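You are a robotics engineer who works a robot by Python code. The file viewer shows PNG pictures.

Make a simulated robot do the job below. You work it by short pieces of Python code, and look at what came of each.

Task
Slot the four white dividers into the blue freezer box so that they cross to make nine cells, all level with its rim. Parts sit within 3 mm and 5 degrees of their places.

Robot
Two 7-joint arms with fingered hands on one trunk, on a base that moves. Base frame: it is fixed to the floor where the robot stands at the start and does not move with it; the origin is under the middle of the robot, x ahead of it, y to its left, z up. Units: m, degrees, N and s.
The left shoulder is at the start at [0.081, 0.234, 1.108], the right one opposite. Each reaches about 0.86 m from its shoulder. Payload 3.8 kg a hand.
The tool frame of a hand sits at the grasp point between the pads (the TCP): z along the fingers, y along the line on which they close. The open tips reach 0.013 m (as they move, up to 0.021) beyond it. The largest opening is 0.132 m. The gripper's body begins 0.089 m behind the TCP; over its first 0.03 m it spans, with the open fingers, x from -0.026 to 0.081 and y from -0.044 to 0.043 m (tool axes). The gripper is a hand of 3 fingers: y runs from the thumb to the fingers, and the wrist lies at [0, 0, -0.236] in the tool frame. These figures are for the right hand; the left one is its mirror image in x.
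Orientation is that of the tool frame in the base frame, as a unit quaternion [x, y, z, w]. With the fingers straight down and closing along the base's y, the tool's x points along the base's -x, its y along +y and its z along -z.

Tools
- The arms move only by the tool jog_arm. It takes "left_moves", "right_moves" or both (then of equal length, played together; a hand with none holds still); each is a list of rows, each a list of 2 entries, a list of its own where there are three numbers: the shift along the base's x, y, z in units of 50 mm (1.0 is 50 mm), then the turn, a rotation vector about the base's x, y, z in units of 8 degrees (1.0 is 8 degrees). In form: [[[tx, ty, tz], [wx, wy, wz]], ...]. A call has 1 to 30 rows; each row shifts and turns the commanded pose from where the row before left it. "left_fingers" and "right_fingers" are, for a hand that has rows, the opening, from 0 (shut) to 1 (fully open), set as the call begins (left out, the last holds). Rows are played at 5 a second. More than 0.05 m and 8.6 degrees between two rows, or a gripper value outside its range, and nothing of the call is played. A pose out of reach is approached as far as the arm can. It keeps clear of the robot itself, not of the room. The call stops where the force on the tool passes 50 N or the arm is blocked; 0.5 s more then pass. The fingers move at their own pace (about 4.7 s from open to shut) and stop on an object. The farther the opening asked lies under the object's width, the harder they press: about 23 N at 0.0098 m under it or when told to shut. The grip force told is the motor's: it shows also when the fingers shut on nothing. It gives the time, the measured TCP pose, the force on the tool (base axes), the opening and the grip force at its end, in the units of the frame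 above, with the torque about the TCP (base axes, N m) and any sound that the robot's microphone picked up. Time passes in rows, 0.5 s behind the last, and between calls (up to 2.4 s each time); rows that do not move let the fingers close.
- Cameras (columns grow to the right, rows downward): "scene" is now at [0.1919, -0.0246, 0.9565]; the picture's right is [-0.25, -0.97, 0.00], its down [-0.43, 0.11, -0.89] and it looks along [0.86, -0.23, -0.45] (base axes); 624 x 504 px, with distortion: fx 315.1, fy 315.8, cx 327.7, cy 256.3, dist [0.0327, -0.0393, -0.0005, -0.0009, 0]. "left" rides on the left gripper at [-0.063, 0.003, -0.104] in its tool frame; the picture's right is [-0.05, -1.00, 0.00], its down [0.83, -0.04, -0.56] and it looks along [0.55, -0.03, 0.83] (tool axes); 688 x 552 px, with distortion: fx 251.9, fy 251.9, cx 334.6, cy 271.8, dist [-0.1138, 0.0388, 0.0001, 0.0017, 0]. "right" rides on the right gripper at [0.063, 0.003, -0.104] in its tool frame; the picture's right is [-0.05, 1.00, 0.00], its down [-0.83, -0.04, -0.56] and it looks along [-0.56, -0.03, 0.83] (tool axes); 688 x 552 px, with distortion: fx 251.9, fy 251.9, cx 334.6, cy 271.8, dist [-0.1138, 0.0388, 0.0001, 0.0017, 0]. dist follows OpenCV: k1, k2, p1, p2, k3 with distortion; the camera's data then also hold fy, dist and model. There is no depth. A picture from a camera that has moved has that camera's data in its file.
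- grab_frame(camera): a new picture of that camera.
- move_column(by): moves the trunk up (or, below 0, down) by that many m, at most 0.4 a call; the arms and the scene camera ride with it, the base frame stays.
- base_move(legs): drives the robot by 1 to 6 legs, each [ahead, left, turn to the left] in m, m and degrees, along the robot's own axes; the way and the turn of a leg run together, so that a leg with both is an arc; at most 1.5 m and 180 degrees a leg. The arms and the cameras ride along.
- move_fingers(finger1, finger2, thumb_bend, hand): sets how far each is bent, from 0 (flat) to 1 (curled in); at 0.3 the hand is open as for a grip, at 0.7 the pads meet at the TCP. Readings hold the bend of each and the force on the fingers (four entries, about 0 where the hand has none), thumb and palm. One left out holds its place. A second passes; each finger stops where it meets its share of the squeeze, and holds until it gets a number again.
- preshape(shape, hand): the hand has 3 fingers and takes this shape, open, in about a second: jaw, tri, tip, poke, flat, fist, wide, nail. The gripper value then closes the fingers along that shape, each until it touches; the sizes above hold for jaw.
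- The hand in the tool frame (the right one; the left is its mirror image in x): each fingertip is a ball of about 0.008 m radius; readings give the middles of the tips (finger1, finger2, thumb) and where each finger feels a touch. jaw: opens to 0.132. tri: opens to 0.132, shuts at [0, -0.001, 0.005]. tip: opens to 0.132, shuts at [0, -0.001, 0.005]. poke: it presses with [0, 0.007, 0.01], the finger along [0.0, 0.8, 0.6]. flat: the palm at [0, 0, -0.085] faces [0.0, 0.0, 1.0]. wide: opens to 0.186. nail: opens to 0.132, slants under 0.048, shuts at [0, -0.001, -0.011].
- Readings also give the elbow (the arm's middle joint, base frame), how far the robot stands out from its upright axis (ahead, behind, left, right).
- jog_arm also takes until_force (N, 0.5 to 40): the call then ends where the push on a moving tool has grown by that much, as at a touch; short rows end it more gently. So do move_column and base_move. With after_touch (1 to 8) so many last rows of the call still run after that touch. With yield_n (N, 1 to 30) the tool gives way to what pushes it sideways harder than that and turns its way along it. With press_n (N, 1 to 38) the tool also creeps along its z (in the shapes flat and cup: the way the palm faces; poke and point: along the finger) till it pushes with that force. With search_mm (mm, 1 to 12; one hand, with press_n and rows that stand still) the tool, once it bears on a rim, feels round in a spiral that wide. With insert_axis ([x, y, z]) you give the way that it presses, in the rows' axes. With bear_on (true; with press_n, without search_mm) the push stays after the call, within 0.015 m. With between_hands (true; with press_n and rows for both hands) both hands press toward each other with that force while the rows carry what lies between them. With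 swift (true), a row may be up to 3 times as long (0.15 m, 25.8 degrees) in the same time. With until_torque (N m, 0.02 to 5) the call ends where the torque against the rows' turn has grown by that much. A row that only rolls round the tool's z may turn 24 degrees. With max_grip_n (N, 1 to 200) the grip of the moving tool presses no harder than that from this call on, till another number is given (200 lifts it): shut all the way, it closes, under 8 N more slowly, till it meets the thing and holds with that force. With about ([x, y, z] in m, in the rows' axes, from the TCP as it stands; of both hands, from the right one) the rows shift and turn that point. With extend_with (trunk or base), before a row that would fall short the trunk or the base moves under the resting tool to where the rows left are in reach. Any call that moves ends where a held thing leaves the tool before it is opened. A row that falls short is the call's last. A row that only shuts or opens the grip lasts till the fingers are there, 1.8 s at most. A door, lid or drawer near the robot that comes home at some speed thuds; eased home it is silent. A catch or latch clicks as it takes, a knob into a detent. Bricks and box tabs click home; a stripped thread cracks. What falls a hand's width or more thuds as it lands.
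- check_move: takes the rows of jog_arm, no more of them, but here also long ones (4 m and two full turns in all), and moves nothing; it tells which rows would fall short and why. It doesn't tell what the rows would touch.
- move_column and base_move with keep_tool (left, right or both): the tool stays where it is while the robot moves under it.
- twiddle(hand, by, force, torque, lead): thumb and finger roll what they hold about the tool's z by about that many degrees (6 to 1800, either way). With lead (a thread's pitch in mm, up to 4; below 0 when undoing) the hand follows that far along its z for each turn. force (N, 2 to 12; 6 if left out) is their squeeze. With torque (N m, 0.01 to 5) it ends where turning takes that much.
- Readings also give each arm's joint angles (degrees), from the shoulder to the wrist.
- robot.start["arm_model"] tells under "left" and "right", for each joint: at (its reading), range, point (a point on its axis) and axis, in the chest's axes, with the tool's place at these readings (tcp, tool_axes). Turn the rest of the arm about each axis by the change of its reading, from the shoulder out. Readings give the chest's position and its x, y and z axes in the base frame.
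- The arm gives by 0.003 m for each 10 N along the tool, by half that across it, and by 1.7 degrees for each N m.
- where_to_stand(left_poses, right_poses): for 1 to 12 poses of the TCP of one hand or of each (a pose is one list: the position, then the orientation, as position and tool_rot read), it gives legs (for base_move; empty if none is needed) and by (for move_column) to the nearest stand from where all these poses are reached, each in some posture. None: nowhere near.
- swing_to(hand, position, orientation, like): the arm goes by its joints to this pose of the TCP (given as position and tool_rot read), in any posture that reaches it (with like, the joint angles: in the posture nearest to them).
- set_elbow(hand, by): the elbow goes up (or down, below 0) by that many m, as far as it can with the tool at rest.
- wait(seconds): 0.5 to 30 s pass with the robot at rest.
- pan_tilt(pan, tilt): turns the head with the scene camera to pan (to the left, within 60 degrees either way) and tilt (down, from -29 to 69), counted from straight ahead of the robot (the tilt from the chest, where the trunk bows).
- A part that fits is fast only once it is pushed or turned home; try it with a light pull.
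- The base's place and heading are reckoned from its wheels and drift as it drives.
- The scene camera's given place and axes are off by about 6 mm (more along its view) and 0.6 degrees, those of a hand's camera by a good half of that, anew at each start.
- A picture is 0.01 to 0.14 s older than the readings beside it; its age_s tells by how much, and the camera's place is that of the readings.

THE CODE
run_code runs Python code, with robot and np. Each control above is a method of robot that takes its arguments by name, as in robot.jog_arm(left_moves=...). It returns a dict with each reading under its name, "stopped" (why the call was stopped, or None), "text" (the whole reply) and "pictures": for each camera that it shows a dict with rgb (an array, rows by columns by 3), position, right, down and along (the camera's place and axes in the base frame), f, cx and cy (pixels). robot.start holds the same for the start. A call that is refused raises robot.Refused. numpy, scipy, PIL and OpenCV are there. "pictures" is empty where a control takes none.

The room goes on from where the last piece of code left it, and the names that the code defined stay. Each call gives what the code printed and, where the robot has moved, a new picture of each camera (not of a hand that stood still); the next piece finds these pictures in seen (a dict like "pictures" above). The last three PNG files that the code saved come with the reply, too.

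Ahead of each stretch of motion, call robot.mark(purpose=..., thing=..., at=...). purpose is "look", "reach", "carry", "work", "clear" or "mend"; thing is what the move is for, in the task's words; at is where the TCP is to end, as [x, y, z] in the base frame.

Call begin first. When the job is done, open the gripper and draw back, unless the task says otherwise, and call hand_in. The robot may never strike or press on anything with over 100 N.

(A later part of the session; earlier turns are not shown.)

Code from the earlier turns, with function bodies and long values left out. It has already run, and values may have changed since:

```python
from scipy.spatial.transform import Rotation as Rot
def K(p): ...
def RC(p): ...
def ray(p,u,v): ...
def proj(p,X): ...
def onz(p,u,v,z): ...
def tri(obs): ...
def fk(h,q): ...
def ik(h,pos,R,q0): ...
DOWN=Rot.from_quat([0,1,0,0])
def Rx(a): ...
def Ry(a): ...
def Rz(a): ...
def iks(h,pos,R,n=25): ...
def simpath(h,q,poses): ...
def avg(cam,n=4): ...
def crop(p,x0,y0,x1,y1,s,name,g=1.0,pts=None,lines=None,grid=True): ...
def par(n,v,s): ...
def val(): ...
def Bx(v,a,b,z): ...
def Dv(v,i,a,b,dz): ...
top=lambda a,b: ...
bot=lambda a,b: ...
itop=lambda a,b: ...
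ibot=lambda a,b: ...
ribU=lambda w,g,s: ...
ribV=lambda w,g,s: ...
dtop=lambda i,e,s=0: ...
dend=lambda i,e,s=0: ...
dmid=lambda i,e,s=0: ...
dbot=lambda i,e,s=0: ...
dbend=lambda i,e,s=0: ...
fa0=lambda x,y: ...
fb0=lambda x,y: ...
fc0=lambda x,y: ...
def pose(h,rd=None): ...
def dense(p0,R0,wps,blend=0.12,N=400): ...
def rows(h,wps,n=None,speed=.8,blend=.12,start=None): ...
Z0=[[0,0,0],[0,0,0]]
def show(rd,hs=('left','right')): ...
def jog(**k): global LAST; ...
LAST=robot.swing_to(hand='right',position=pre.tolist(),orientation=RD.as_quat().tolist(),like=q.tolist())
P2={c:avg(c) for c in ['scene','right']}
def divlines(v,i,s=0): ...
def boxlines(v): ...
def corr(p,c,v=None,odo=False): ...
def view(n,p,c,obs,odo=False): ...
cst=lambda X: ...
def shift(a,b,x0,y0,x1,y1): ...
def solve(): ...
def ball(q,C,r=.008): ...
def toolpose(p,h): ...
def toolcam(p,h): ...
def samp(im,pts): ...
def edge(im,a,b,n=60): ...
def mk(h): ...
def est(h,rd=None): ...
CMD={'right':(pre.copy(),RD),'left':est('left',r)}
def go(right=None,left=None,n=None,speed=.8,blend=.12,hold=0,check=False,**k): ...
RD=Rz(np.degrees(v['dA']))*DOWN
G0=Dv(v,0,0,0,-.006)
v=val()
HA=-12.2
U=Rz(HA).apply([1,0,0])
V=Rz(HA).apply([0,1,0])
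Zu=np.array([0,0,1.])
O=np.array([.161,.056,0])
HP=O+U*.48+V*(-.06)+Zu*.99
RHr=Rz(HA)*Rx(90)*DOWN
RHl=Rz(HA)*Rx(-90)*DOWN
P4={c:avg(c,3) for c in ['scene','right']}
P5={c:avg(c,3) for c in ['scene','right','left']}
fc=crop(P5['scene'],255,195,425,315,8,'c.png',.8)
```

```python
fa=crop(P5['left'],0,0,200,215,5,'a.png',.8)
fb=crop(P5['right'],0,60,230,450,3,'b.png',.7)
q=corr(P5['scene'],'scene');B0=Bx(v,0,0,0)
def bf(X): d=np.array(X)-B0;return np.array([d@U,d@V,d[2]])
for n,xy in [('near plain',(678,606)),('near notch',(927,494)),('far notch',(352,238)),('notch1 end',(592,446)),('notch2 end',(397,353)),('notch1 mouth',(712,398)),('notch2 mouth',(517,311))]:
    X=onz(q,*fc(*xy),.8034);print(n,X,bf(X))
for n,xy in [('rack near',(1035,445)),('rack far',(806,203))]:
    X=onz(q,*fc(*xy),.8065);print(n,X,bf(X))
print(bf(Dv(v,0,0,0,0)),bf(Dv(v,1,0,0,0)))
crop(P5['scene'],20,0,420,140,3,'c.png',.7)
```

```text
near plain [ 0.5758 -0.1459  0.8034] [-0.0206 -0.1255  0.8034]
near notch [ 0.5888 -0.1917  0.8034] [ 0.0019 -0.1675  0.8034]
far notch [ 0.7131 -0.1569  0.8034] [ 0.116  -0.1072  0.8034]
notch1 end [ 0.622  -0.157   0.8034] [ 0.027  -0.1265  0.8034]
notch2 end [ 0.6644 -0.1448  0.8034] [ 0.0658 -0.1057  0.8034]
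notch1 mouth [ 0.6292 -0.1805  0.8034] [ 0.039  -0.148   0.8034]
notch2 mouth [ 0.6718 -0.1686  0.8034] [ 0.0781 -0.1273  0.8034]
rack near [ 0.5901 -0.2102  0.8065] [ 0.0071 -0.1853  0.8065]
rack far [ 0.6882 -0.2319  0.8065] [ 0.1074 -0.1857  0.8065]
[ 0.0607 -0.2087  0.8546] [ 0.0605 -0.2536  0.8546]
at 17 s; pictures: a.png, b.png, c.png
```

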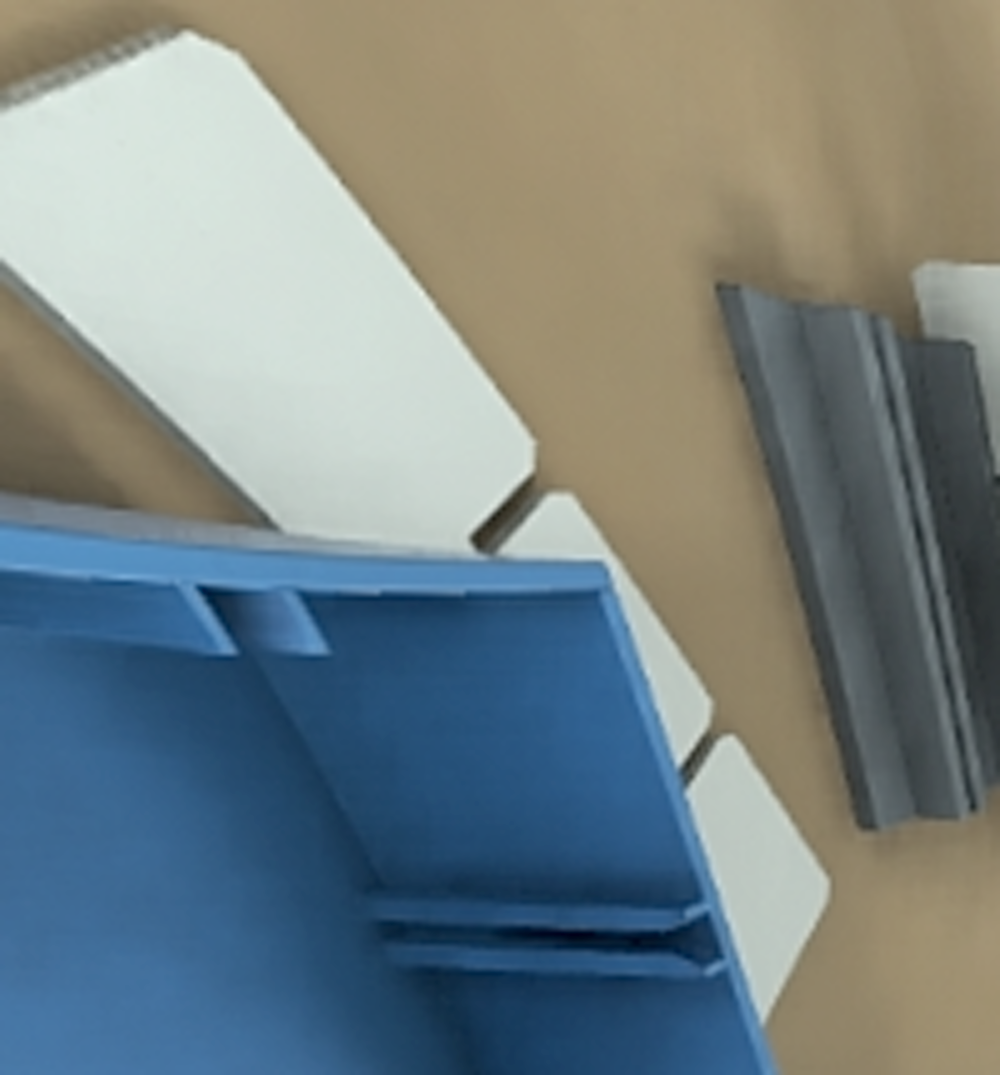

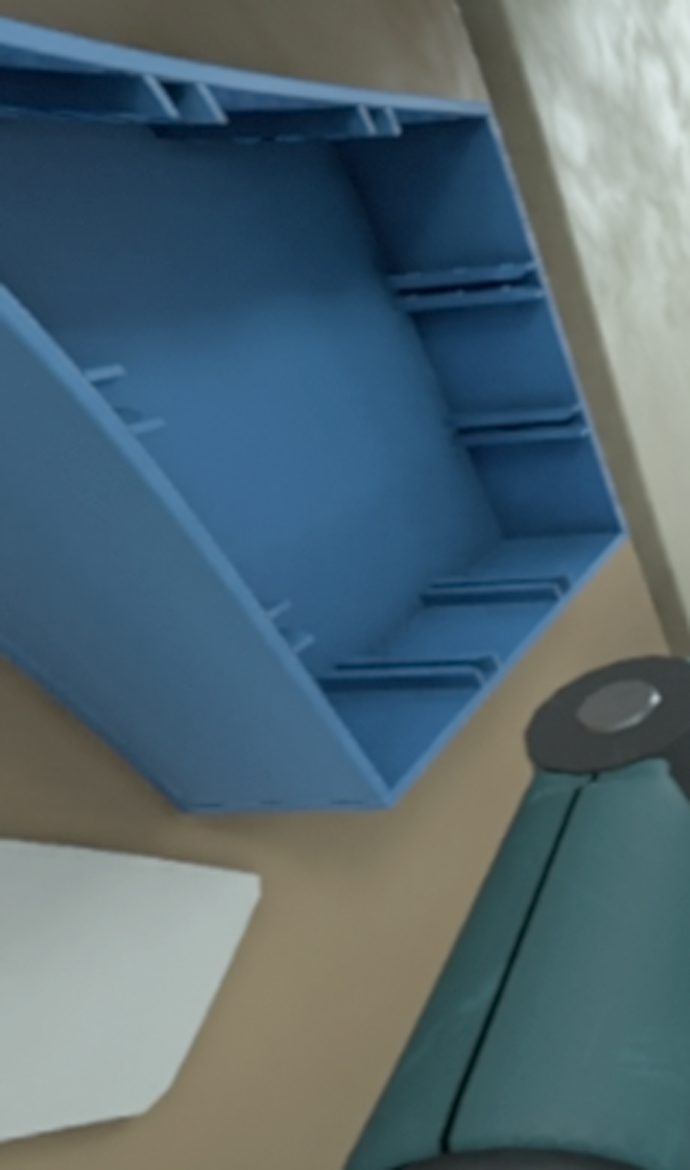

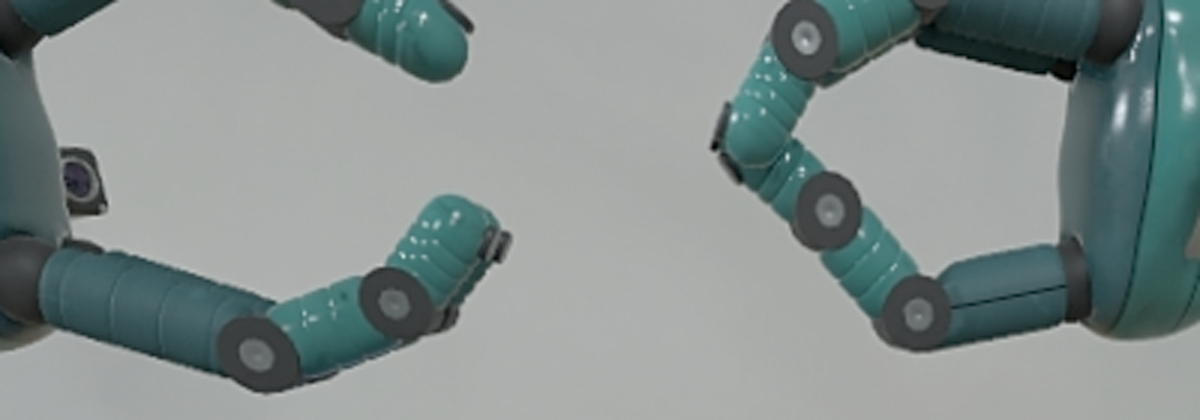

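```python
par('fx',.643,.02);par('fy',-.151,.02);par('fa',np.radians(15.8),.1);par('nw',.0018,.0005);par('nc',.002,.001)
def Fp(v,s,n,k='f',dz=None):
    c,si=np.cos(v[k+'a']),np.sin(v[k+'a']);return np.array([v[k+'x']+c*s-si*n,v[k+'y']+si*s+c*n,v['zb']+(v['th'] if dz is None else dz)])
fl=lambda e,n,k='f':(lambda v:Fp(v,e*(v['L']-v['ch']),n*v['H']/2,k))
fe_=lambda e,n,k='f':(lambda v:Fp(v,e*v['L'],n*(v['H']/2-v['ch']),k))
fm=lambda e,n,k='f':(lambda v:Fp(v,e*(v['L']-v['ch']/2),n*(v['H']/2-v['ch']/2),k))
fn=lambda g,s,k='f':(lambda v:Fp(v,g*v['g']+s*(v['nw']+v['nc']),-v['H']/2,k))
view('l5',P5['left'],'left',[(fe_(1,-1),fa(187,30),.8),(fl(1,-1),fa(238,52),.8),(fn(1,1),fa(537,441),.5),(fn(1,-1),fa(571,492),.5),(fn(-1,1),fa(713,702),.5),(fn(-1,-1),fa(735,735),.5),(fl(-1,-1),fa(830,880),.5),
 (top(1,-1),fa(607,564),.5),(ribU(1,-1,-1),fa(322,654),.5),(ribU(1,-1,1),fa(229,655),.5),(ribV(-1,1,1),fa(690,914),.6),(ribV(-1,1,-1),fa(708,972),.6),(dbot(1,1,1),fa(912,274),.7)])
view('r5',P5['right'],'right',[(top(1,-1),fb(391,808),.5),(top(1,1),fb(627,533),.5),(top(-1,1),fb(489,102),.5),(bot(1,-1),fb(186,812),.6),(ibot(1,1),fb(503,539),.7),(ribU(-1,-1,-1),fb(174,118),.6),(ribU(-1,-1,1),fb(223,123),.6),(ribU(-1,1,-1),fb(371,135),.6),(ribU(-1,1,1),fb(398,135),.6),
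 (ribV(-1,-1,-1),fb(123,371),.6),(ribV(-1,-1,1),fb(164,422),.6),(ribV(-1,1,-1),fb(290,603),.6),(ribV(-1,1,1),fb(313,638),.6),(fl(1,1),fb(260,877),.6),(fe_(1,1),fb(261,900),.7),(fl(1,-1),fb(145,1113),.7)])
view('s5',P5['scene'],'scene',[(top(-1,-1),fc(247,461),.5),(top(1,-1),fc(120,53),.5),(bot(-1,-1),fc(269,906),.5),(fm(-1,1),fc(680,604),.7),(fm(-1,-1),fc(923,494),.7),(fm(1,-1),fc(350,240),.7)])
D=solve();v=val()
FA=np.degrees(v['fa']);E=Rz(FA).apply([1,0,0]);Nn=Rz(FA).apply([0,1,0]);FC=Fp(v,0,0)
print('box corner in plate frame',(top(1,-1)(v)-FC)@E,(top(1,-1)(v)-FC)@Nn)
RS=Rz(FA-90)*DOWN;RN=Rz(FA)*DOWN
SL0=FC-Nn*.003;SL0[2]=v['zb']+.0125
WR=O+U*.48-V*.32+Zu*1.0
go(left=[(SL0+Zu*.09,RS)],right=[(WR,RD)],check=True)
CP=np.array(LAST['chest position']);CA=np.array(LAST['chest axes']).T
simpath('left',LAST['left_joint angles'],[('pre',SL0+Zu*.09,RS),('slide0',SL0,RS),('slide1',SL0-E*.08,RS),('nail',SL0-E*.12,RN),('up',SL0-E*.12+Zu*.08,RN),('hand',O+U*.42-V*.12+Zu*.96,RHl)])
```

```text
scene_t0=6.1  scene_r0=2.6  scene_t1=2.5  scene_r1=1.8  scene_t2=-4.3  scene_r2=-11.7  left_t0=1.8  left_r0=-3.6  left_t1=0.7  left_r1=3.0  left_t2=-0.7  left_r2=-5.2  right_t0=2.9  right_r0=-1.5  right_t1=2.6  right_r1=4.2  right_t2=4.8  right_r2=-2.2  ox=-0.2  oy=-0.5  oa=2.8  bx=622.1  by=-27.8  ba=-210.2  zt=851.9  zb=800.0  Wo=67.9  wt=3.0  g=22.1  ra=4.1  rd=4.8  fl=4.5  dx0=637.5  dy0=-244.6  da0=1.2  dl0=-3.7  dx1=627.8  dy1=-288.4  da1=-0.1  dl1=8.7  dx2=618.2  dy2=-332.2  da2=-0.2  dl2=9.6  dx3=608.7  dy3=-376.3  da3=-1.0  dl3=-9.3  dA=-217.3  dz=854.5  L=64.6  H=47.9  th=2.7  ch=2.3  rf=7.7  rt=8.3  fx=644.4  fy=-153.2  fa=273.5  nw=1.7  nc=1.8
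{'s1': (0.38, 0.81), 'l1': (0.41, 1.27), 'r1': (0.27, 0.6), 's0': (0.22, 0.51), 'r0': (0.31, 0.68), 'r2': (0.38, 1.64), 's2': (0.43, 1.43), 'r3': (0.88, 4.11), 'l5': (0.62, 2.33), 'r5': (0.78, 3.61), 's5': (0.34, 0.9), 'tipsright': (0.46, 1.1), 'tipsleft': (0.63, 2.09)}
box corner in plate frame 0.040989607129573745 0.034994922742830635
every row is in reach
left fingertips at the last pose, as now bent (base frame): [[0.668, -0.162, 0.898], [0.661, -0.139, 0.898], [0.625, -0.162, 0.899]]
right fingertips at the last pose, as now bent (base frame): [[0.551, -0.354, 0.997], [0.575, -0.359, 0.997], [0.562, -0.36, 1.001]]
left pre [116.  17. -69.  64. -92.  95. -81.] 0.0 [0.58 0.13 1.11]
left slide0 [109.  15. -75.  62. -96.  87. -82.] 0.0 [0.58 0.13 1.07]
left slide1 [110.  12. -77.  73. -95.  86. -68.] 0.0 [0.57 0.12 1.07]
left nail [110.  10. -76.  77. -97.  87.  28.] 0.0 [0.56 0.11 1.07]
left up [118.  12. -72.  78. -89.  92.  28.] 0.0 [0.57 0.11 1.12]
left hand [ 59.  36. -39. 112. -74.  32. -50.] 0.01 [0.51 0.35 0.88]
at 17 s; pictures: scene
```

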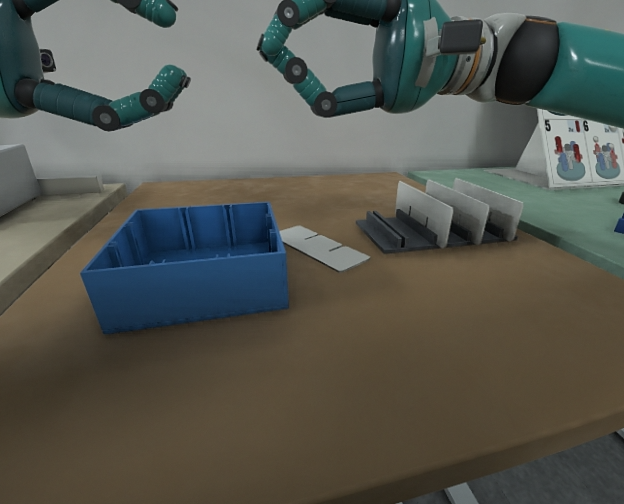

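```python
robot.mark(purpose="mend",thing="fallen white divider",at=SL0.tolist())
go(left=[(SL0+Zu*.075,RS)],right=[(WR,RD)],n=17,left_fingers=1.0,right_fingers=.18)
P6={c:avg(c,3) for c in ['scene','left']};RD6=LAST
def flines(v,k='f'):
    o=[fl(1,1,k),fe_(1,1,k),fe_(1,-1,k),fl(1,-1,k),fl(-1,-1,k),fe_(-1,-1,k),fe_(-1,1,k),fl(-1,1,k)];p=[f(v) for f in o];return [(p[i],p[(i+1)%8]) for i in range(8)]
fa=crop(corr(P6['left'],'left'),200,100,520,380,4,'a.png',.8,lines=flines(v)+boxlines(v))
```

```text
t 20.9 stopped None {} chest [0.1909, 0.0496, 1.0983]
  left position=[0.6449, -0.1587, 0.889] tool_rot=[0.604, 0.797, -0.001, 0.0] force=[0.6, 0.5, -0.9] torque=[0.02, -0.06, 0.03] width=0.1322 grip_force=0.1 finger forces=[0.0, 0.1, 0.0, 0.0, 0.0, 0.0] fingertips=[[-0.0121, 0.0739, 0.0053], [0.0112, 0.074, 0.0053], [-0.0002, -0.0748, 0.0035]] joint angles=[113.9, 16.4, -68.4, 63.8, -93.8, 94.6, -81.4] elbow=[0.5799, 0.1308, 1.1032]
  right position=[0.5606, -0.3567, 1.0014] tool_rot=[0.109, 0.994, -0.001, 0.001] force=[-0.1, 0.1, 0.3] torque=[-0.02, -0.01, 0.02] width=0.025 grip_force=0.1 finger forces=[0.0, 0.1, 0.1, 0.0, 0.1, 0.1] fingertips=[[0.0116, 0.0207, 0.0053], [-0.0129, 0.0204, 0.0058], [-0.0008, -0.0205, 0.0043]] joint angles=[95.7, 84.7, -48.1, 103.6, -78.4, 105.6, 135.5] elbow=[0.3068, -0.4883, 1.1524]
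  err right read [-1.9  1.5  1.4] [-0.13 -0.1  -0.18] cam None
  err left read [-0.3 -2.7  1.5] [-0.09  0.07  0.02] cam None
at 21 s; pictures: scene, right, left, a.png
```

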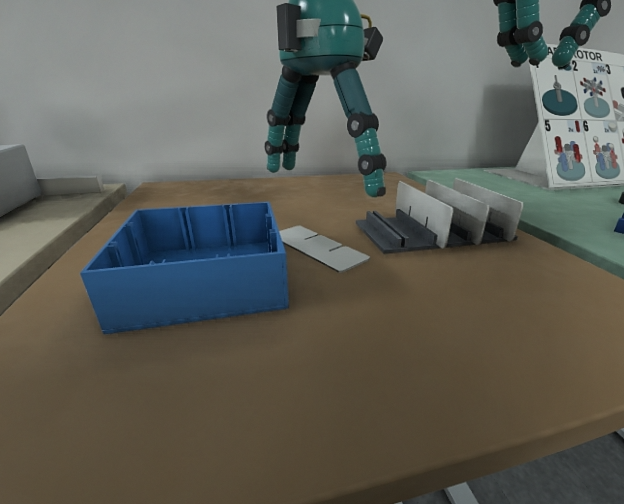

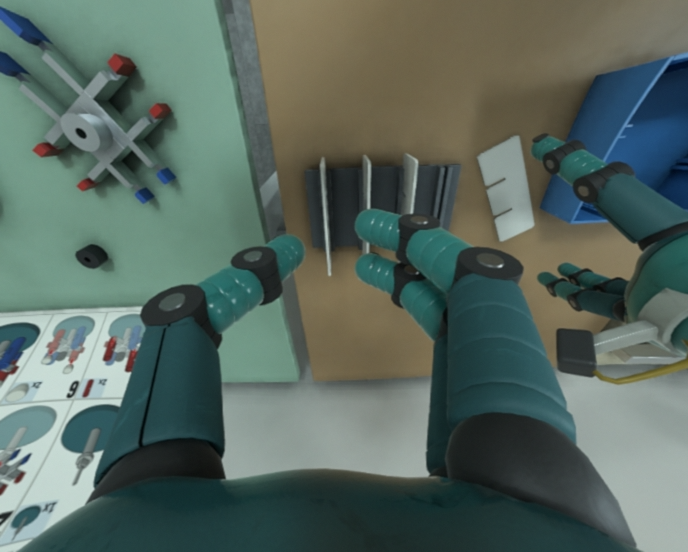

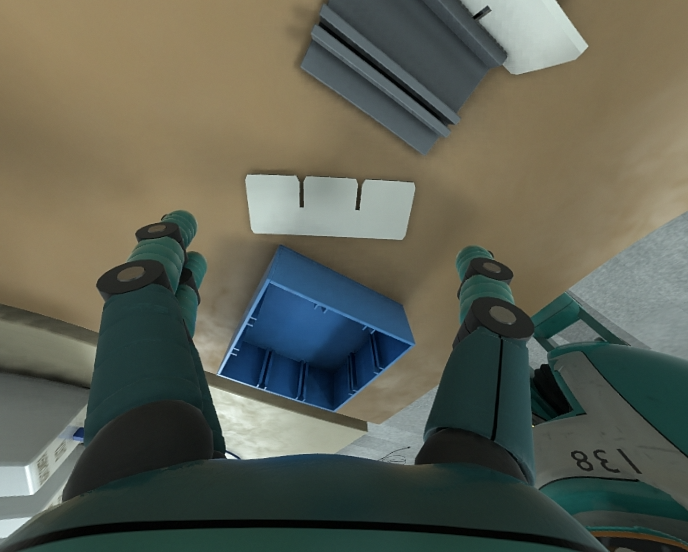

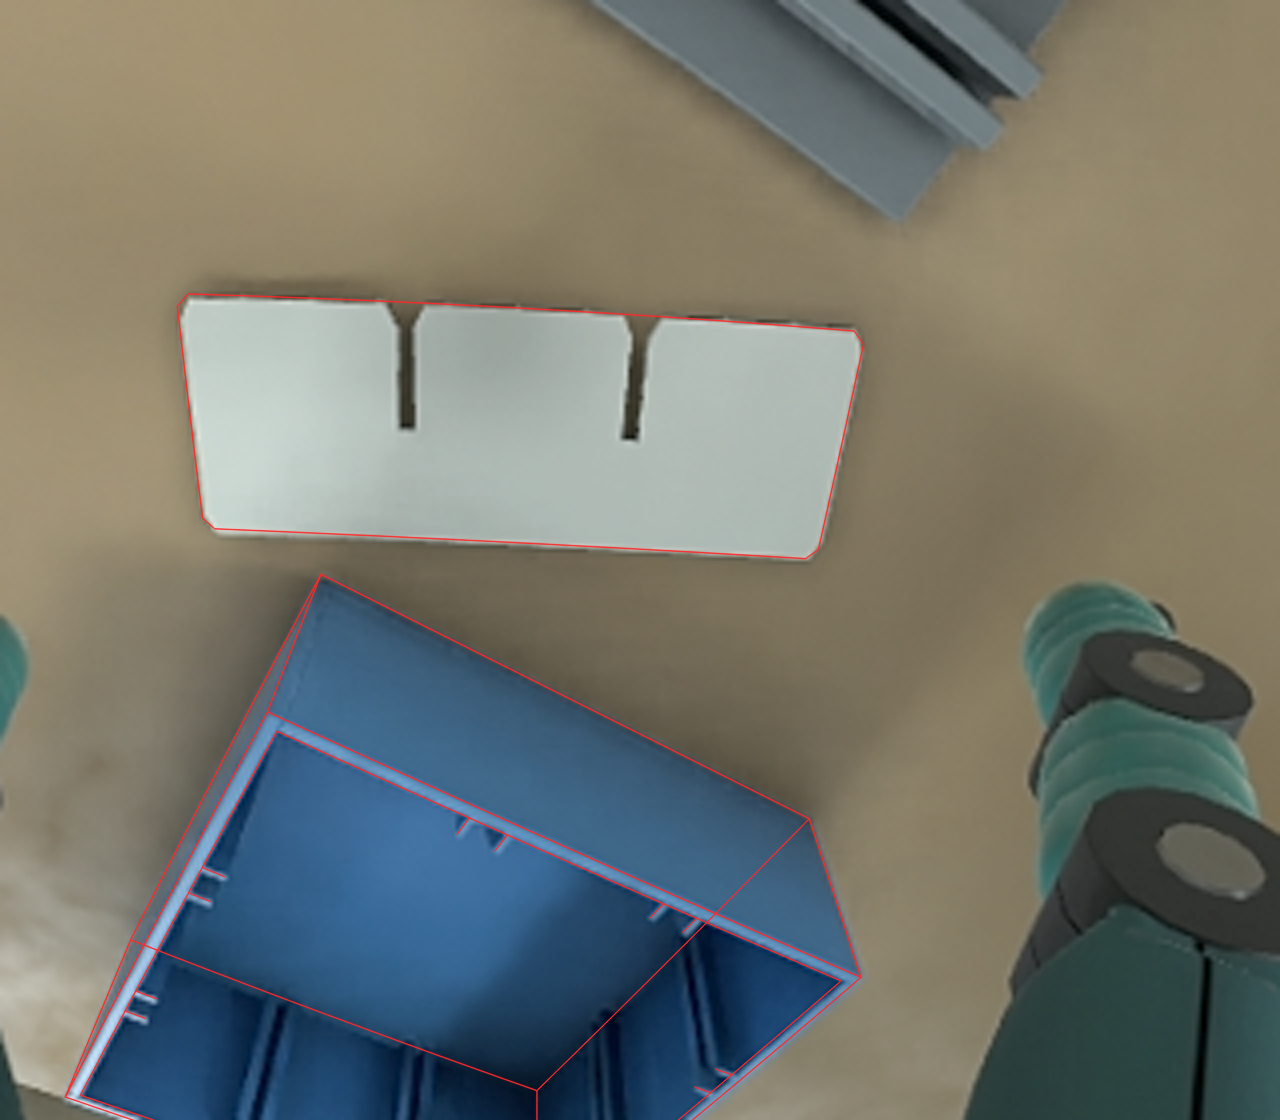

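```python
def sync(h,show=True):
    p1,R1=pose(h);pc=robot.grab_frame(camera=h)['pictures'][h];p2,R2=toolpose(pc,h);c,Rc=CMD[h]
    if show: print('sync',h,'read',((p1-c)*1000).round(1),np.degrees((R1*Rc.inv()).as_rotvec()).round(2),'cam',((p2-c)*1000).round(1),np.degrees((R2*Rc.inv()).as_rotvec()).round(2))
    CMD[h]=(.3*p1+.7*p2,Rot.concatenate([R1,R2]).mean());return CMD[h]
sync('right');sync('left')
robot.mark(purpose="mend",thing="fallen white divider",at=SL0.tolist())
go(left=[(SL0+Zu*.005,RS)],n=7)
sync('left')
go(left=[(SL0-Zu*.003,RS)],n=9,until_force=2.0)
print(LAST['left_position'],LAST.get('left_touch'));sync('left')
```

```text
sync right read [-1.9  1.5  1.4] [-0.13 -0.1  -0.18] cam [-1.4 -0.4 -0.4] [-0.03 -0.08 -0.1 ]
sync left read [-0.3 -2.7  1.5] [-0.09  0.07  0.02] cam [-1.2 -2.3  1.3] [-0.19  0.08  0.01]
t 22.6 stopped None {} chest [0.191, 0.0495, 1.0983]
  left position=[0.646, -0.1554, 0.8146] tool_rot=[0.604, 0.797, 0.003, -0.001] force=[0.0, 0.1, -0.5] torque=[-0.03, 0.0, -0.02] width=0.1322 grip_force=0.1 finger forces=[0.0, 0.1, 0.0, 0.0, 0.0, 0.1] fingertips=[[-0.0121, 0.0739, 0.0053], [0.0112, 0.074, 0.0053], [-0.0002, -0.0748, 0.0035]] joint angles=[108.0, 14.8, -72.5, 62.8, -97.7, 88.7, -82.1] elbow=[0.5769, 0.1349, 1.0647]
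  err left read [ 0.8  0.6 -2.9] [ 0.34 -0.12  0.02] cam None
sync left read [ 0.8  0.6 -2.9] [ 0.34 -0.12  0.02] cam [ 1.   1.  -1.2] [ 0.27 -0.03  0.03]
t 24.5 stopped stopped in row 7 (left hand): the force on the tool changed by as much as was asked; the commanded pose now lies on the row's line, as far along as the tool got {} chest [0.191, 0.0495, 1.0983]
  left position=[0.6462, -0.1548, 0.8123] tool_rot=[0.604, 0.797, 0.0, 0.0] force=[-0.8, -1.3, -0.6] torque=[0.06, -0.08, 0.0] width=0.131 grip_force=0.1 finger forces=[0.4, 0.4, 0.0, 0.1, 0.1, 0.1] fingertips=[[-0.0121, 0.0739, 0.0053], [0.0112, 0.074, 0.0053], [-0.0002, -0.0748, 0.0035]] joint angles=[107.6, 15.1, -72.6, 63.4, -97.9, 88.2, -81.9] elbow=[0.5784, 0.1361, 1.0591]
  err left read [1.  1.2 2.8] [0.   0.   0.02] cam None
[0.6462, -0.1548, 0.8123] [[-0.0119, 0.0739, 0.0131], [0.0122, 0.0742, 0.014], None]
sync left read [0. 0. 0.] [0. 0. 0.] cam [-0.5  0.6  0.2] [-0.   -0.04  0.06]
at 24 s; pictures: scene, left
```

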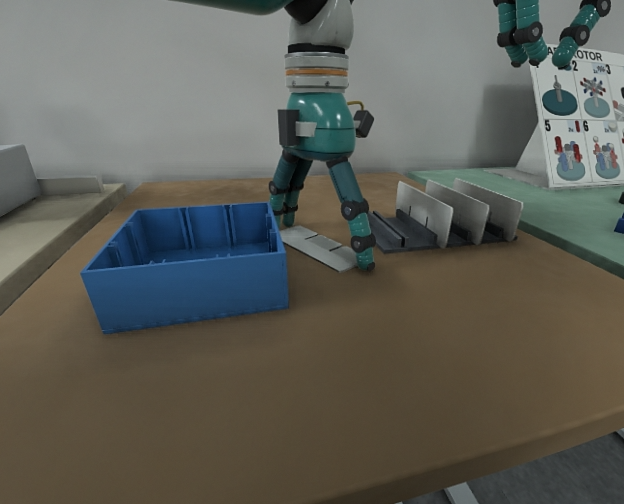

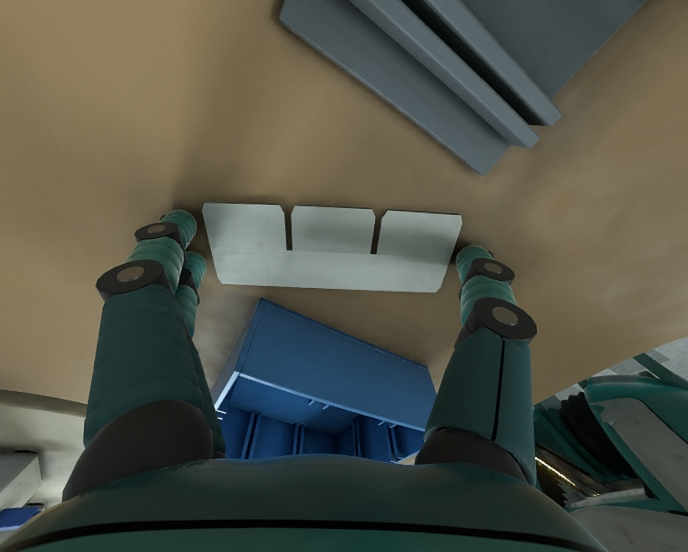

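```python
SL1=CMD['left'][0]-E*.085
robot.mark(purpose="mend",thing="fallen white divider",at=SL1.tolist())
go(left=[(SL1,RS)],n=12)
P7={c:avg(c,3) for c in ['scene','left']};RD7=LAST
fa=crop(corr(P7['left'],'left'),170,170,500,330,4,'a.png',.8)
```

```text
t 27.4 stopped None {} chest [0.1911, 0.0495, 1.0983]
  left position=[0.5628, -0.18, 0.8131] tool_rot=[0.604, 0.797, 0.0, 0.001] force=[0.4, 0.4, 0.7] torque=[-0.01, -0.03, -0.02] width=0.1318 grip_force=0.0 finger forces=[0.1, 0.2, 0.0, 0.1, 0.4, 0.1] fingertips=[[-0.0118, 0.0754, 0.005], [0.0112, 0.074, 0.0053], [-0.0002, -0.0748, 0.0035]] joint angles=[107.8, 11.6, -73.6, 74.3, -98.7, 89.0, -67.4] elbow=[0.566, 0.116, 1.0594]
  err left read [-1.2 -2.7  0.7] [-0.07 -0.09  0.02] cam None
at 27 s; pictures: scene, left, a.png
```

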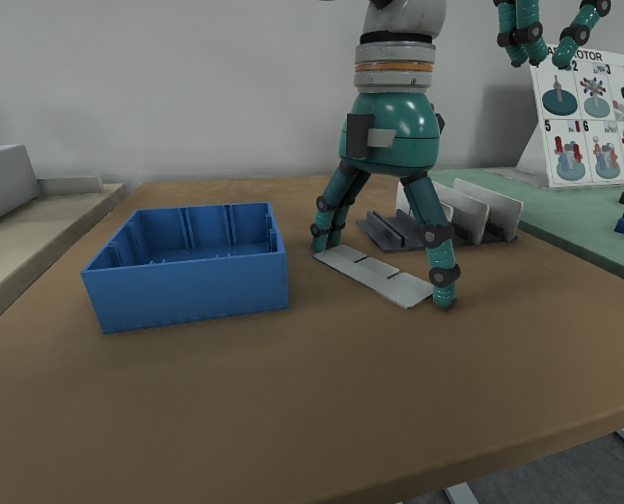

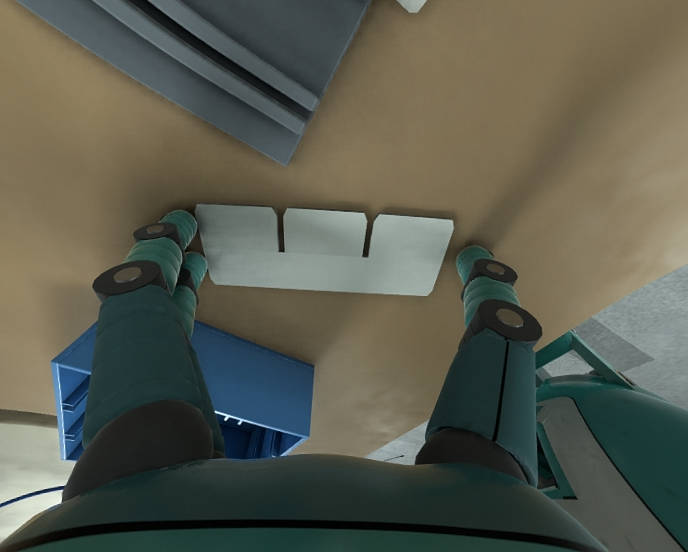

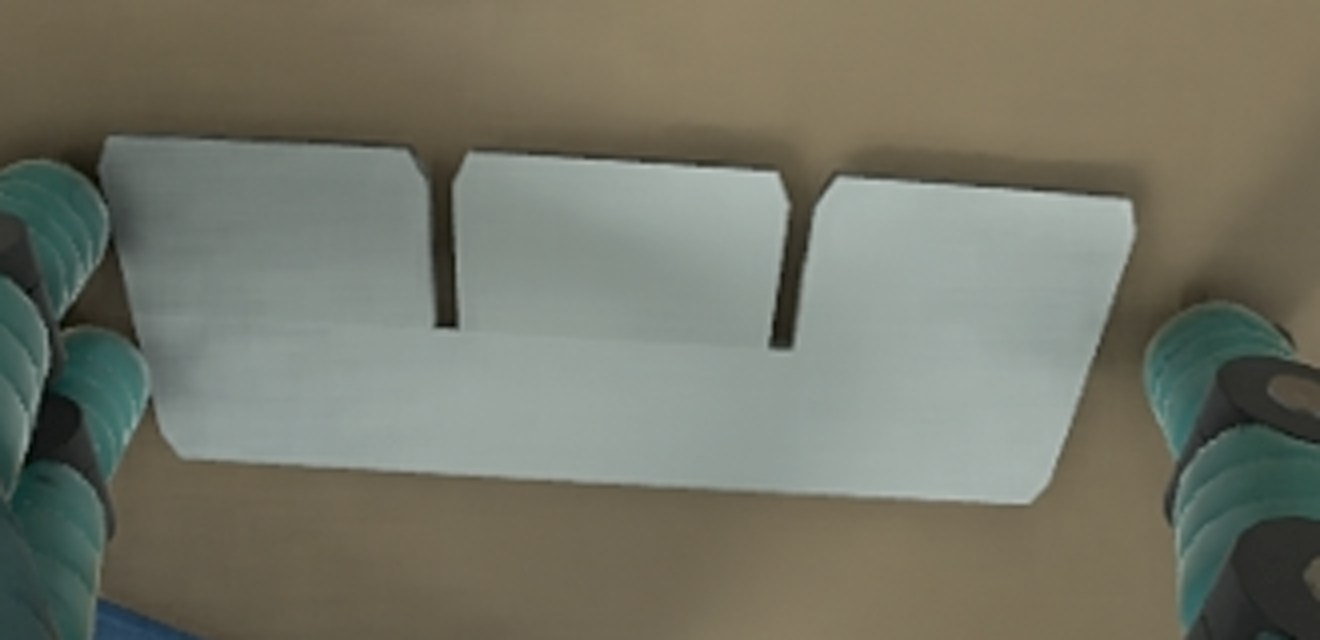

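```python
par('kx',.566,.02);par('ky',-.175,.02);par('ka',np.radians(15.8),.1)
view('l7',P7['left'],'left',[(fl(1,-1,'k'),fa(107,137),.4),(fn(1,1,'k'),fa(409,149),.4),(fn(1,-1,'k'),fa(469,152),.4),(fn(-1,1,'k'),fa(778,171),.4),(fn(-1,-1,'k'),fa(836,175),.4),(fl(-1,-1,'k'),fa(1132,200),.4),(fe_(-1,-1,'k'),fa(1135,234),.6),(fl(-1,1,'k'),fa(1030,504),.4),(fl(1,1,'k'),fa(181,457),.4),
 (lambda v:Fp(v,v['g'],0.0003,'k'),fa(446,329),.6),(lambda v:Fp(v,-v['g'],0.0003,'k'),fa(781,349),.6)])
D=solve();v=val()
FA=np.degrees(v['ka']);E=Rz(FA).apply([1,0,0]);Nn=Rz(FA).apply([0,1,0]);FC=Fp(v,0,0,'k');RN=Rz(FA)*DOWN
NP=FC-E*.042;NP[2]=.8;print(bf(NP),FA)
robot.mark(purpose="mend",thing="fallen white divider",at=NP.tolist())
go(left=[(SL1+Zu*.035,RS)],n=4)
LAST=robot.preshape(shape='nail',hand='left');show(LAST,['left'])
go(left=[(NP+Zu*.04,RN)],n=13,left_fingers=.44)
P8={c:avg(c,3) for c in ['scene','left']};RD8=LAST
crop(P8['scene'],270,100,510,330,5,'a.png',.7)
```

```text
scene_t0=6.2  scene_r0=2.6  scene_t1=2.4  scene_r1=1.9  scene_t2=-4.2  scene_r2=-11.6  left_t0=1.8  left_r0=-3.1  left_t1=0.7  left_r1=3.2  left_t2=-0.6  left_r2=-5.0  right_t0=2.9  right_r0=-1.7  right_t1=2.6  right_r1=4.0  right_t2=4.7  right_r2=-2.4  ox=-0.2  oy=-0.4  oa=2.7  bx=622.1  by=-27.9  ba=-210.2  zt=851.9  zb=800.1  Wo=67.9  wt=3.0  g=22.0  ra=4.1  rd=4.8  fl=4.5  dx0=637.5  dy0=-244.6  da0=1.4  dl0=-2.9  dx1=627.9  dy1=-288.4  da1=-0.1  dl1=9.1  dx2=618.3  dy2=-332.3  da2=-0.1  dl2=9.6  dx3=608.8  dy3=-376.4  da3=-1.2  dl3=-9.5  dA=-217.4  dz=854.5  L=64.7  H=47.9  th=2.7  ch=2.3  rf=7.7  rt=8.3  fx=644.3  fy=-153.2  fa=273.7  nw=1.7  nc=1.8  kx=564.6  ky=-176.2  ka=263.2
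{'s1': (0.38, 0.8), 'l1': (0.41, 1.29), 'r1': (0.27, 0.62), 's0': (0.21, 0.49), 'r0': (0.31, 0.67), 'r2': (0.38, 1.62), 's2': (0.43, 1.48), 'r3': (0.87, 4.08), 'l5': (0.62, 2.23), 'r5': (0.78, 3.58), 's5': (0.34, 0.87), 'l7': (0.91, 3.71), 'tipsright': (0.46, 1.09), 'tipsleft': (0.63, 2.12)}
[-0.0624 -0.1767  0.8   ] 15.081228375818876
t 28.7 stopped None {} chest [0.1911, 0.0495, 1.0983]
  left position=[0.563, -0.1771, 0.8466] tool_rot=[0.604, 0.797, -0.001, 0.001] force=[1.0, 0.2, 0.6] torque=[-0.01, 0.02, -0.01] width=0.1311 grip_force=0.0 finger forces=[0.0, 0.0, 0.0, 0.0, 0.0, 0.1] fingertips=[[-0.0119, 0.0738, 0.0052], [0.0112, 0.074, 0.0053], [0.0002, -0.0751, 0.0048]] joint angles=[110.6, 13.0, -71.3, 75.6, -96.2, 91.8, -67.0] elbow=[0.5709, 0.1237, 1.077]
  err left read [-1.   0.2 -0.8] [-0.16 -0.02  0.02] cam None
t 29.6 stopped None {} chest [0.191, 0.0495, 1.0983]
  left position=[0.5628, -0.1775, 0.8466] tool_rot=[0.604, 0.797, -0.001, 0.001] force=[-0.3, -0.1, 0.4] torque=[0.04, 0.02, 0.01] width=0.1311 grip_force=0.1 finger forces=[0.0, 0.0, 0.0, 0.1, 0.1, 0.1] fingertips=[[-0.0119, 0.0738, 0.0052], [0.0112, 0.074, 0.0053], [0.0002, -0.0751, 0.0048]] joint angles=[110.6, 12.9, -71.3, 75.5, -96.2, 91.8, -67.1] elbow=[0.5715, 0.1212, 1.0756]
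t 32.6 stopped None {} chest [0.1909, 0.0496, 1.0987]
  left position=[0.5248, -0.1879, 0.838] tool_rot=[-0.132, 0.991, 0.0, 0.001] force=[-0.5, 0.2, 0.0] torque=[0.01, -0.04, -0.01] width=0.058 grip_force=0.1 finger forces=[0.0, 0.1, 0.0, 0.1, 0.0, 0.0] fingertips=[[-0.0132, 0.0365, -0.0035], [0.0124, 0.0366, -0.0036], [0.0, -0.0381, -0.004]] joint angles=[107.4, 9.2, -68.6, 79.2, -100.7, 94.8, 28.2] elbow=[0.5628, 0.1092, 1.0583]
  err left read [ 0.7 -0.8 -2. ] [ 0.02 -0.11  0.09] cam None
at 33 s; pictures: scene, left, a.png
```

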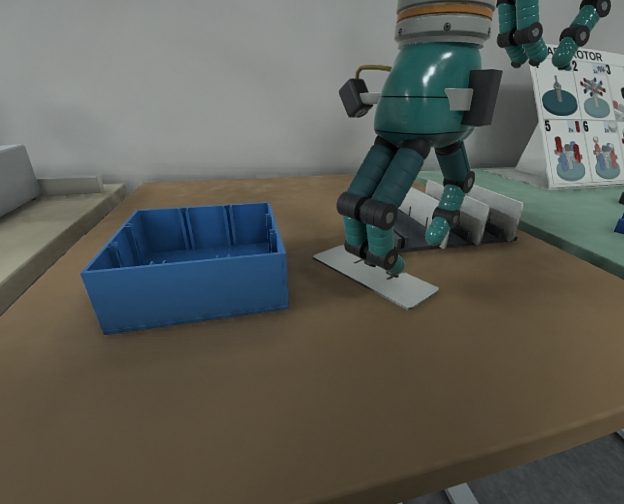

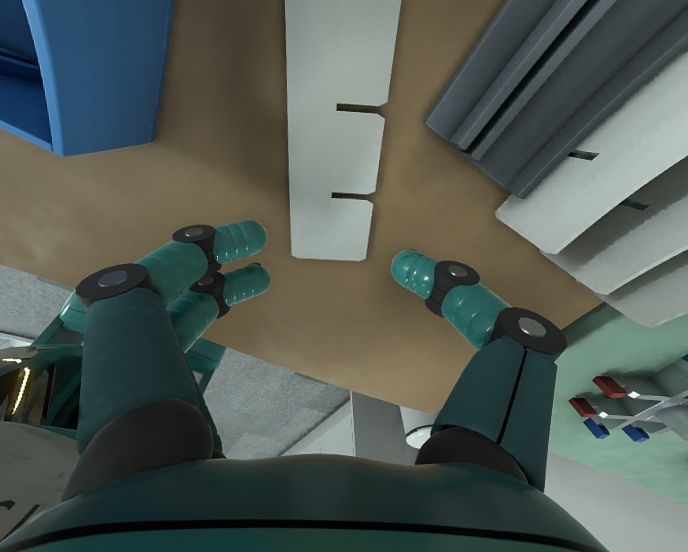

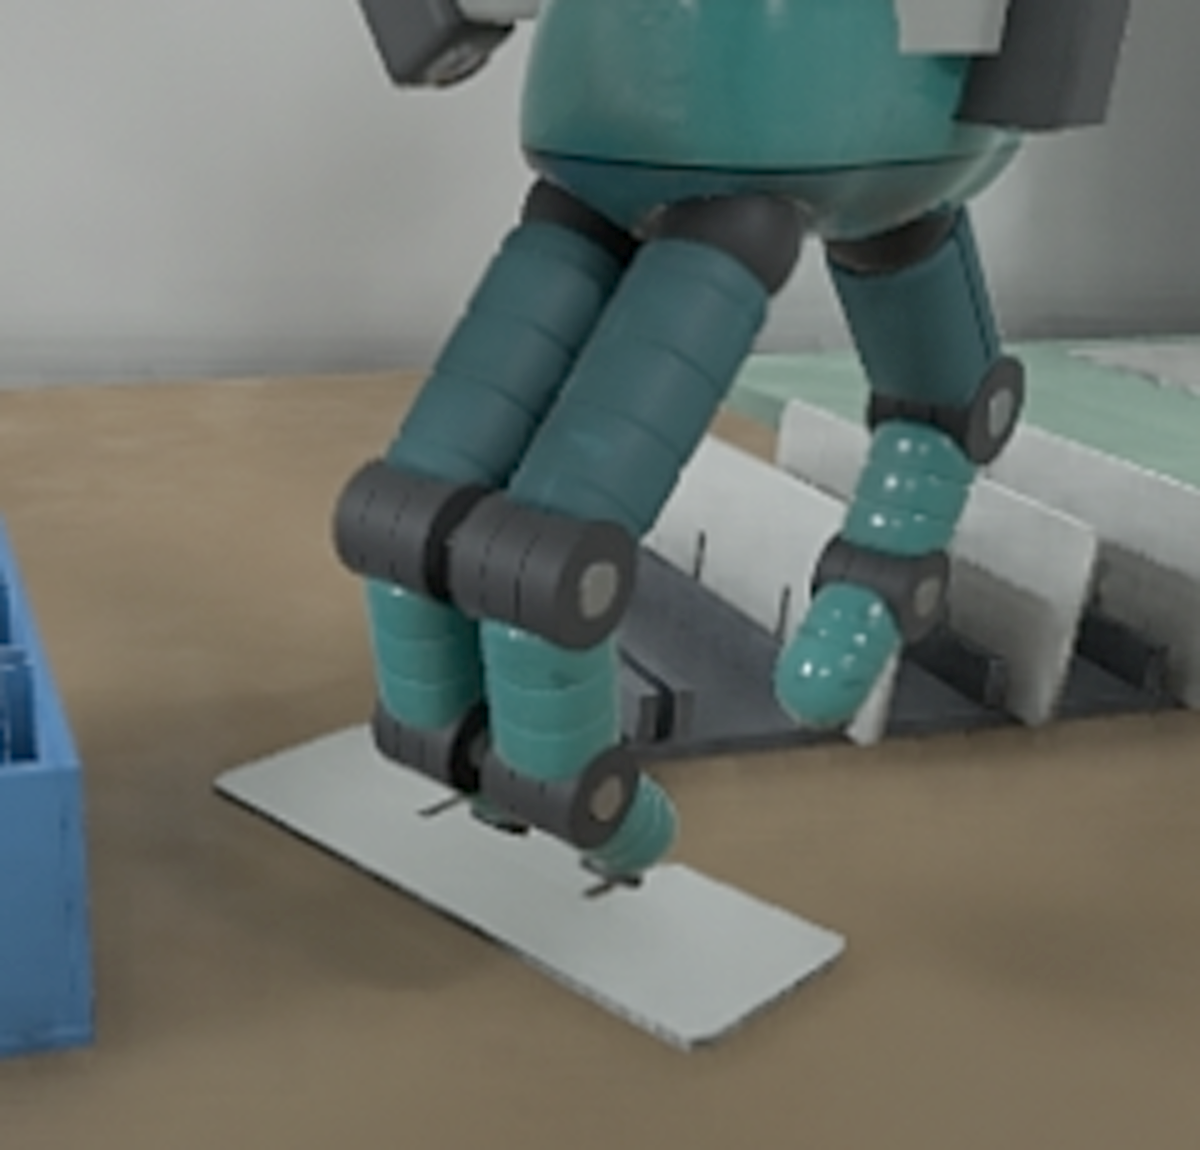

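```python
robot.mark(purpose="mend",thing="fallen white divider",at=(NP+Zu*.005).tolist())
go(left=[(NP+Zu*.009+Nn*.0005,RN)],n=5)
jog(left_moves=[Z0]*4,press_n=3);print(LAST.get('left_touch'),LAST.get('left_mean force'))
jog(left_moves=[Z0]*8,press_n=3,left_fingers=0,max_grip_n=5);print(LAST.get('left_touch'),LAST.get('left_mean force'))
P9={c:avg(c,2) for c in ['scene','left']};RD9=LAST
crop(P9['scene'],300,200,490,330,7,'a.png',.7)
crop(P9['left'],170,160,510,350,4,'b.png',.7)
print(LAST['text'].split('head pan')[1])
```

```text
t 33.9 stopped None {} chest [0.1909, 0.0495, 1.0987]
  left position=[0.5232, -0.1879, 0.8083] tool_rot=[-0.131, 0.991, 0.001, 0.001] force=[-0.5, -0.1, -0.8] torque=[0.01, -0.01, -0.02] width=0.058 grip_force=0.0 finger forces=[0.0, 0.1, 0.0, 0.1, 0.0, 0.0] fingertips=[[-0.0132, 0.0365, -0.0035], [0.0124, 0.0366, -0.0036], [0.0, -0.0381, -0.004]] joint angles=[105.1, 8.3, -71.0, 78.0, -102.8, 92.1, 27.4] elbow=[0.5576, 0.1048, 1.0425]
  err left read [-0.8 -1.3 -0.7] [ 0.13 -0.1  -0.02] cam None
t 34.9 stopped None {} chest [0.1908, 0.0496, 1.0987]
  left position=[0.5242, -0.1893, 0.8069] tool_rot=[-0.131, 0.991, 0.0, 0.001] force=[0.4, 0.3, 2.0] torque=[-0.01, -0.03, -0.01] width=0.058 grip_force=0.1 finger forces=[0.5, 0.0, 0.0, 0.1, 1.6, 0.0] fingertips=[[-0.0132, 0.0365, -0.0035], [0.0124, 0.0366, -0.0036], [0.0, -0.0381, -0.004]] joint angles=[104.8, 8.2, -71.2, 77.9, -103.1, 91.8, 27.4] elbow=[0.5564, 0.1096, 1.0408]
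[[-0.0097, 0.0352, 0.0052], None, [0.0005, -0.0376, 0.0057]] [0.14, 0.0, 0.12]
t 38.9 stopped None {} chest [0.1908, 0.0496, 1.0987]
  left position=[0.5247, -0.1878, 0.7988] tool_rot=[-0.131, 0.991, 0.0, 0.001] force=[0.2, 0.6, 3.0] torque=[0.03, -0.01, -0.06] width=0.0 grip_force=5.6 finger forces=[0.0, 0.0, 0.1, 0.0, 3.6, 0.1] fingertips=[[-0.0119, 0.0026, -0.0116], [0.0121, 0.0028, -0.0117], [0.0003, -0.0073, -0.0127]] joint angles=[104.2, 8.0, -71.8, 77.6, -103.5, 91.2, 27.2] elbow=[0.558, 0.1087, 1.036]
[None, None, [0.0002, -0.0039, -0.0091]] [0.06, 0.08, 1.29]
, tilt: [-14.7, 26.7]
at 39 s; pictures: scene, left, a.png, b.png
```

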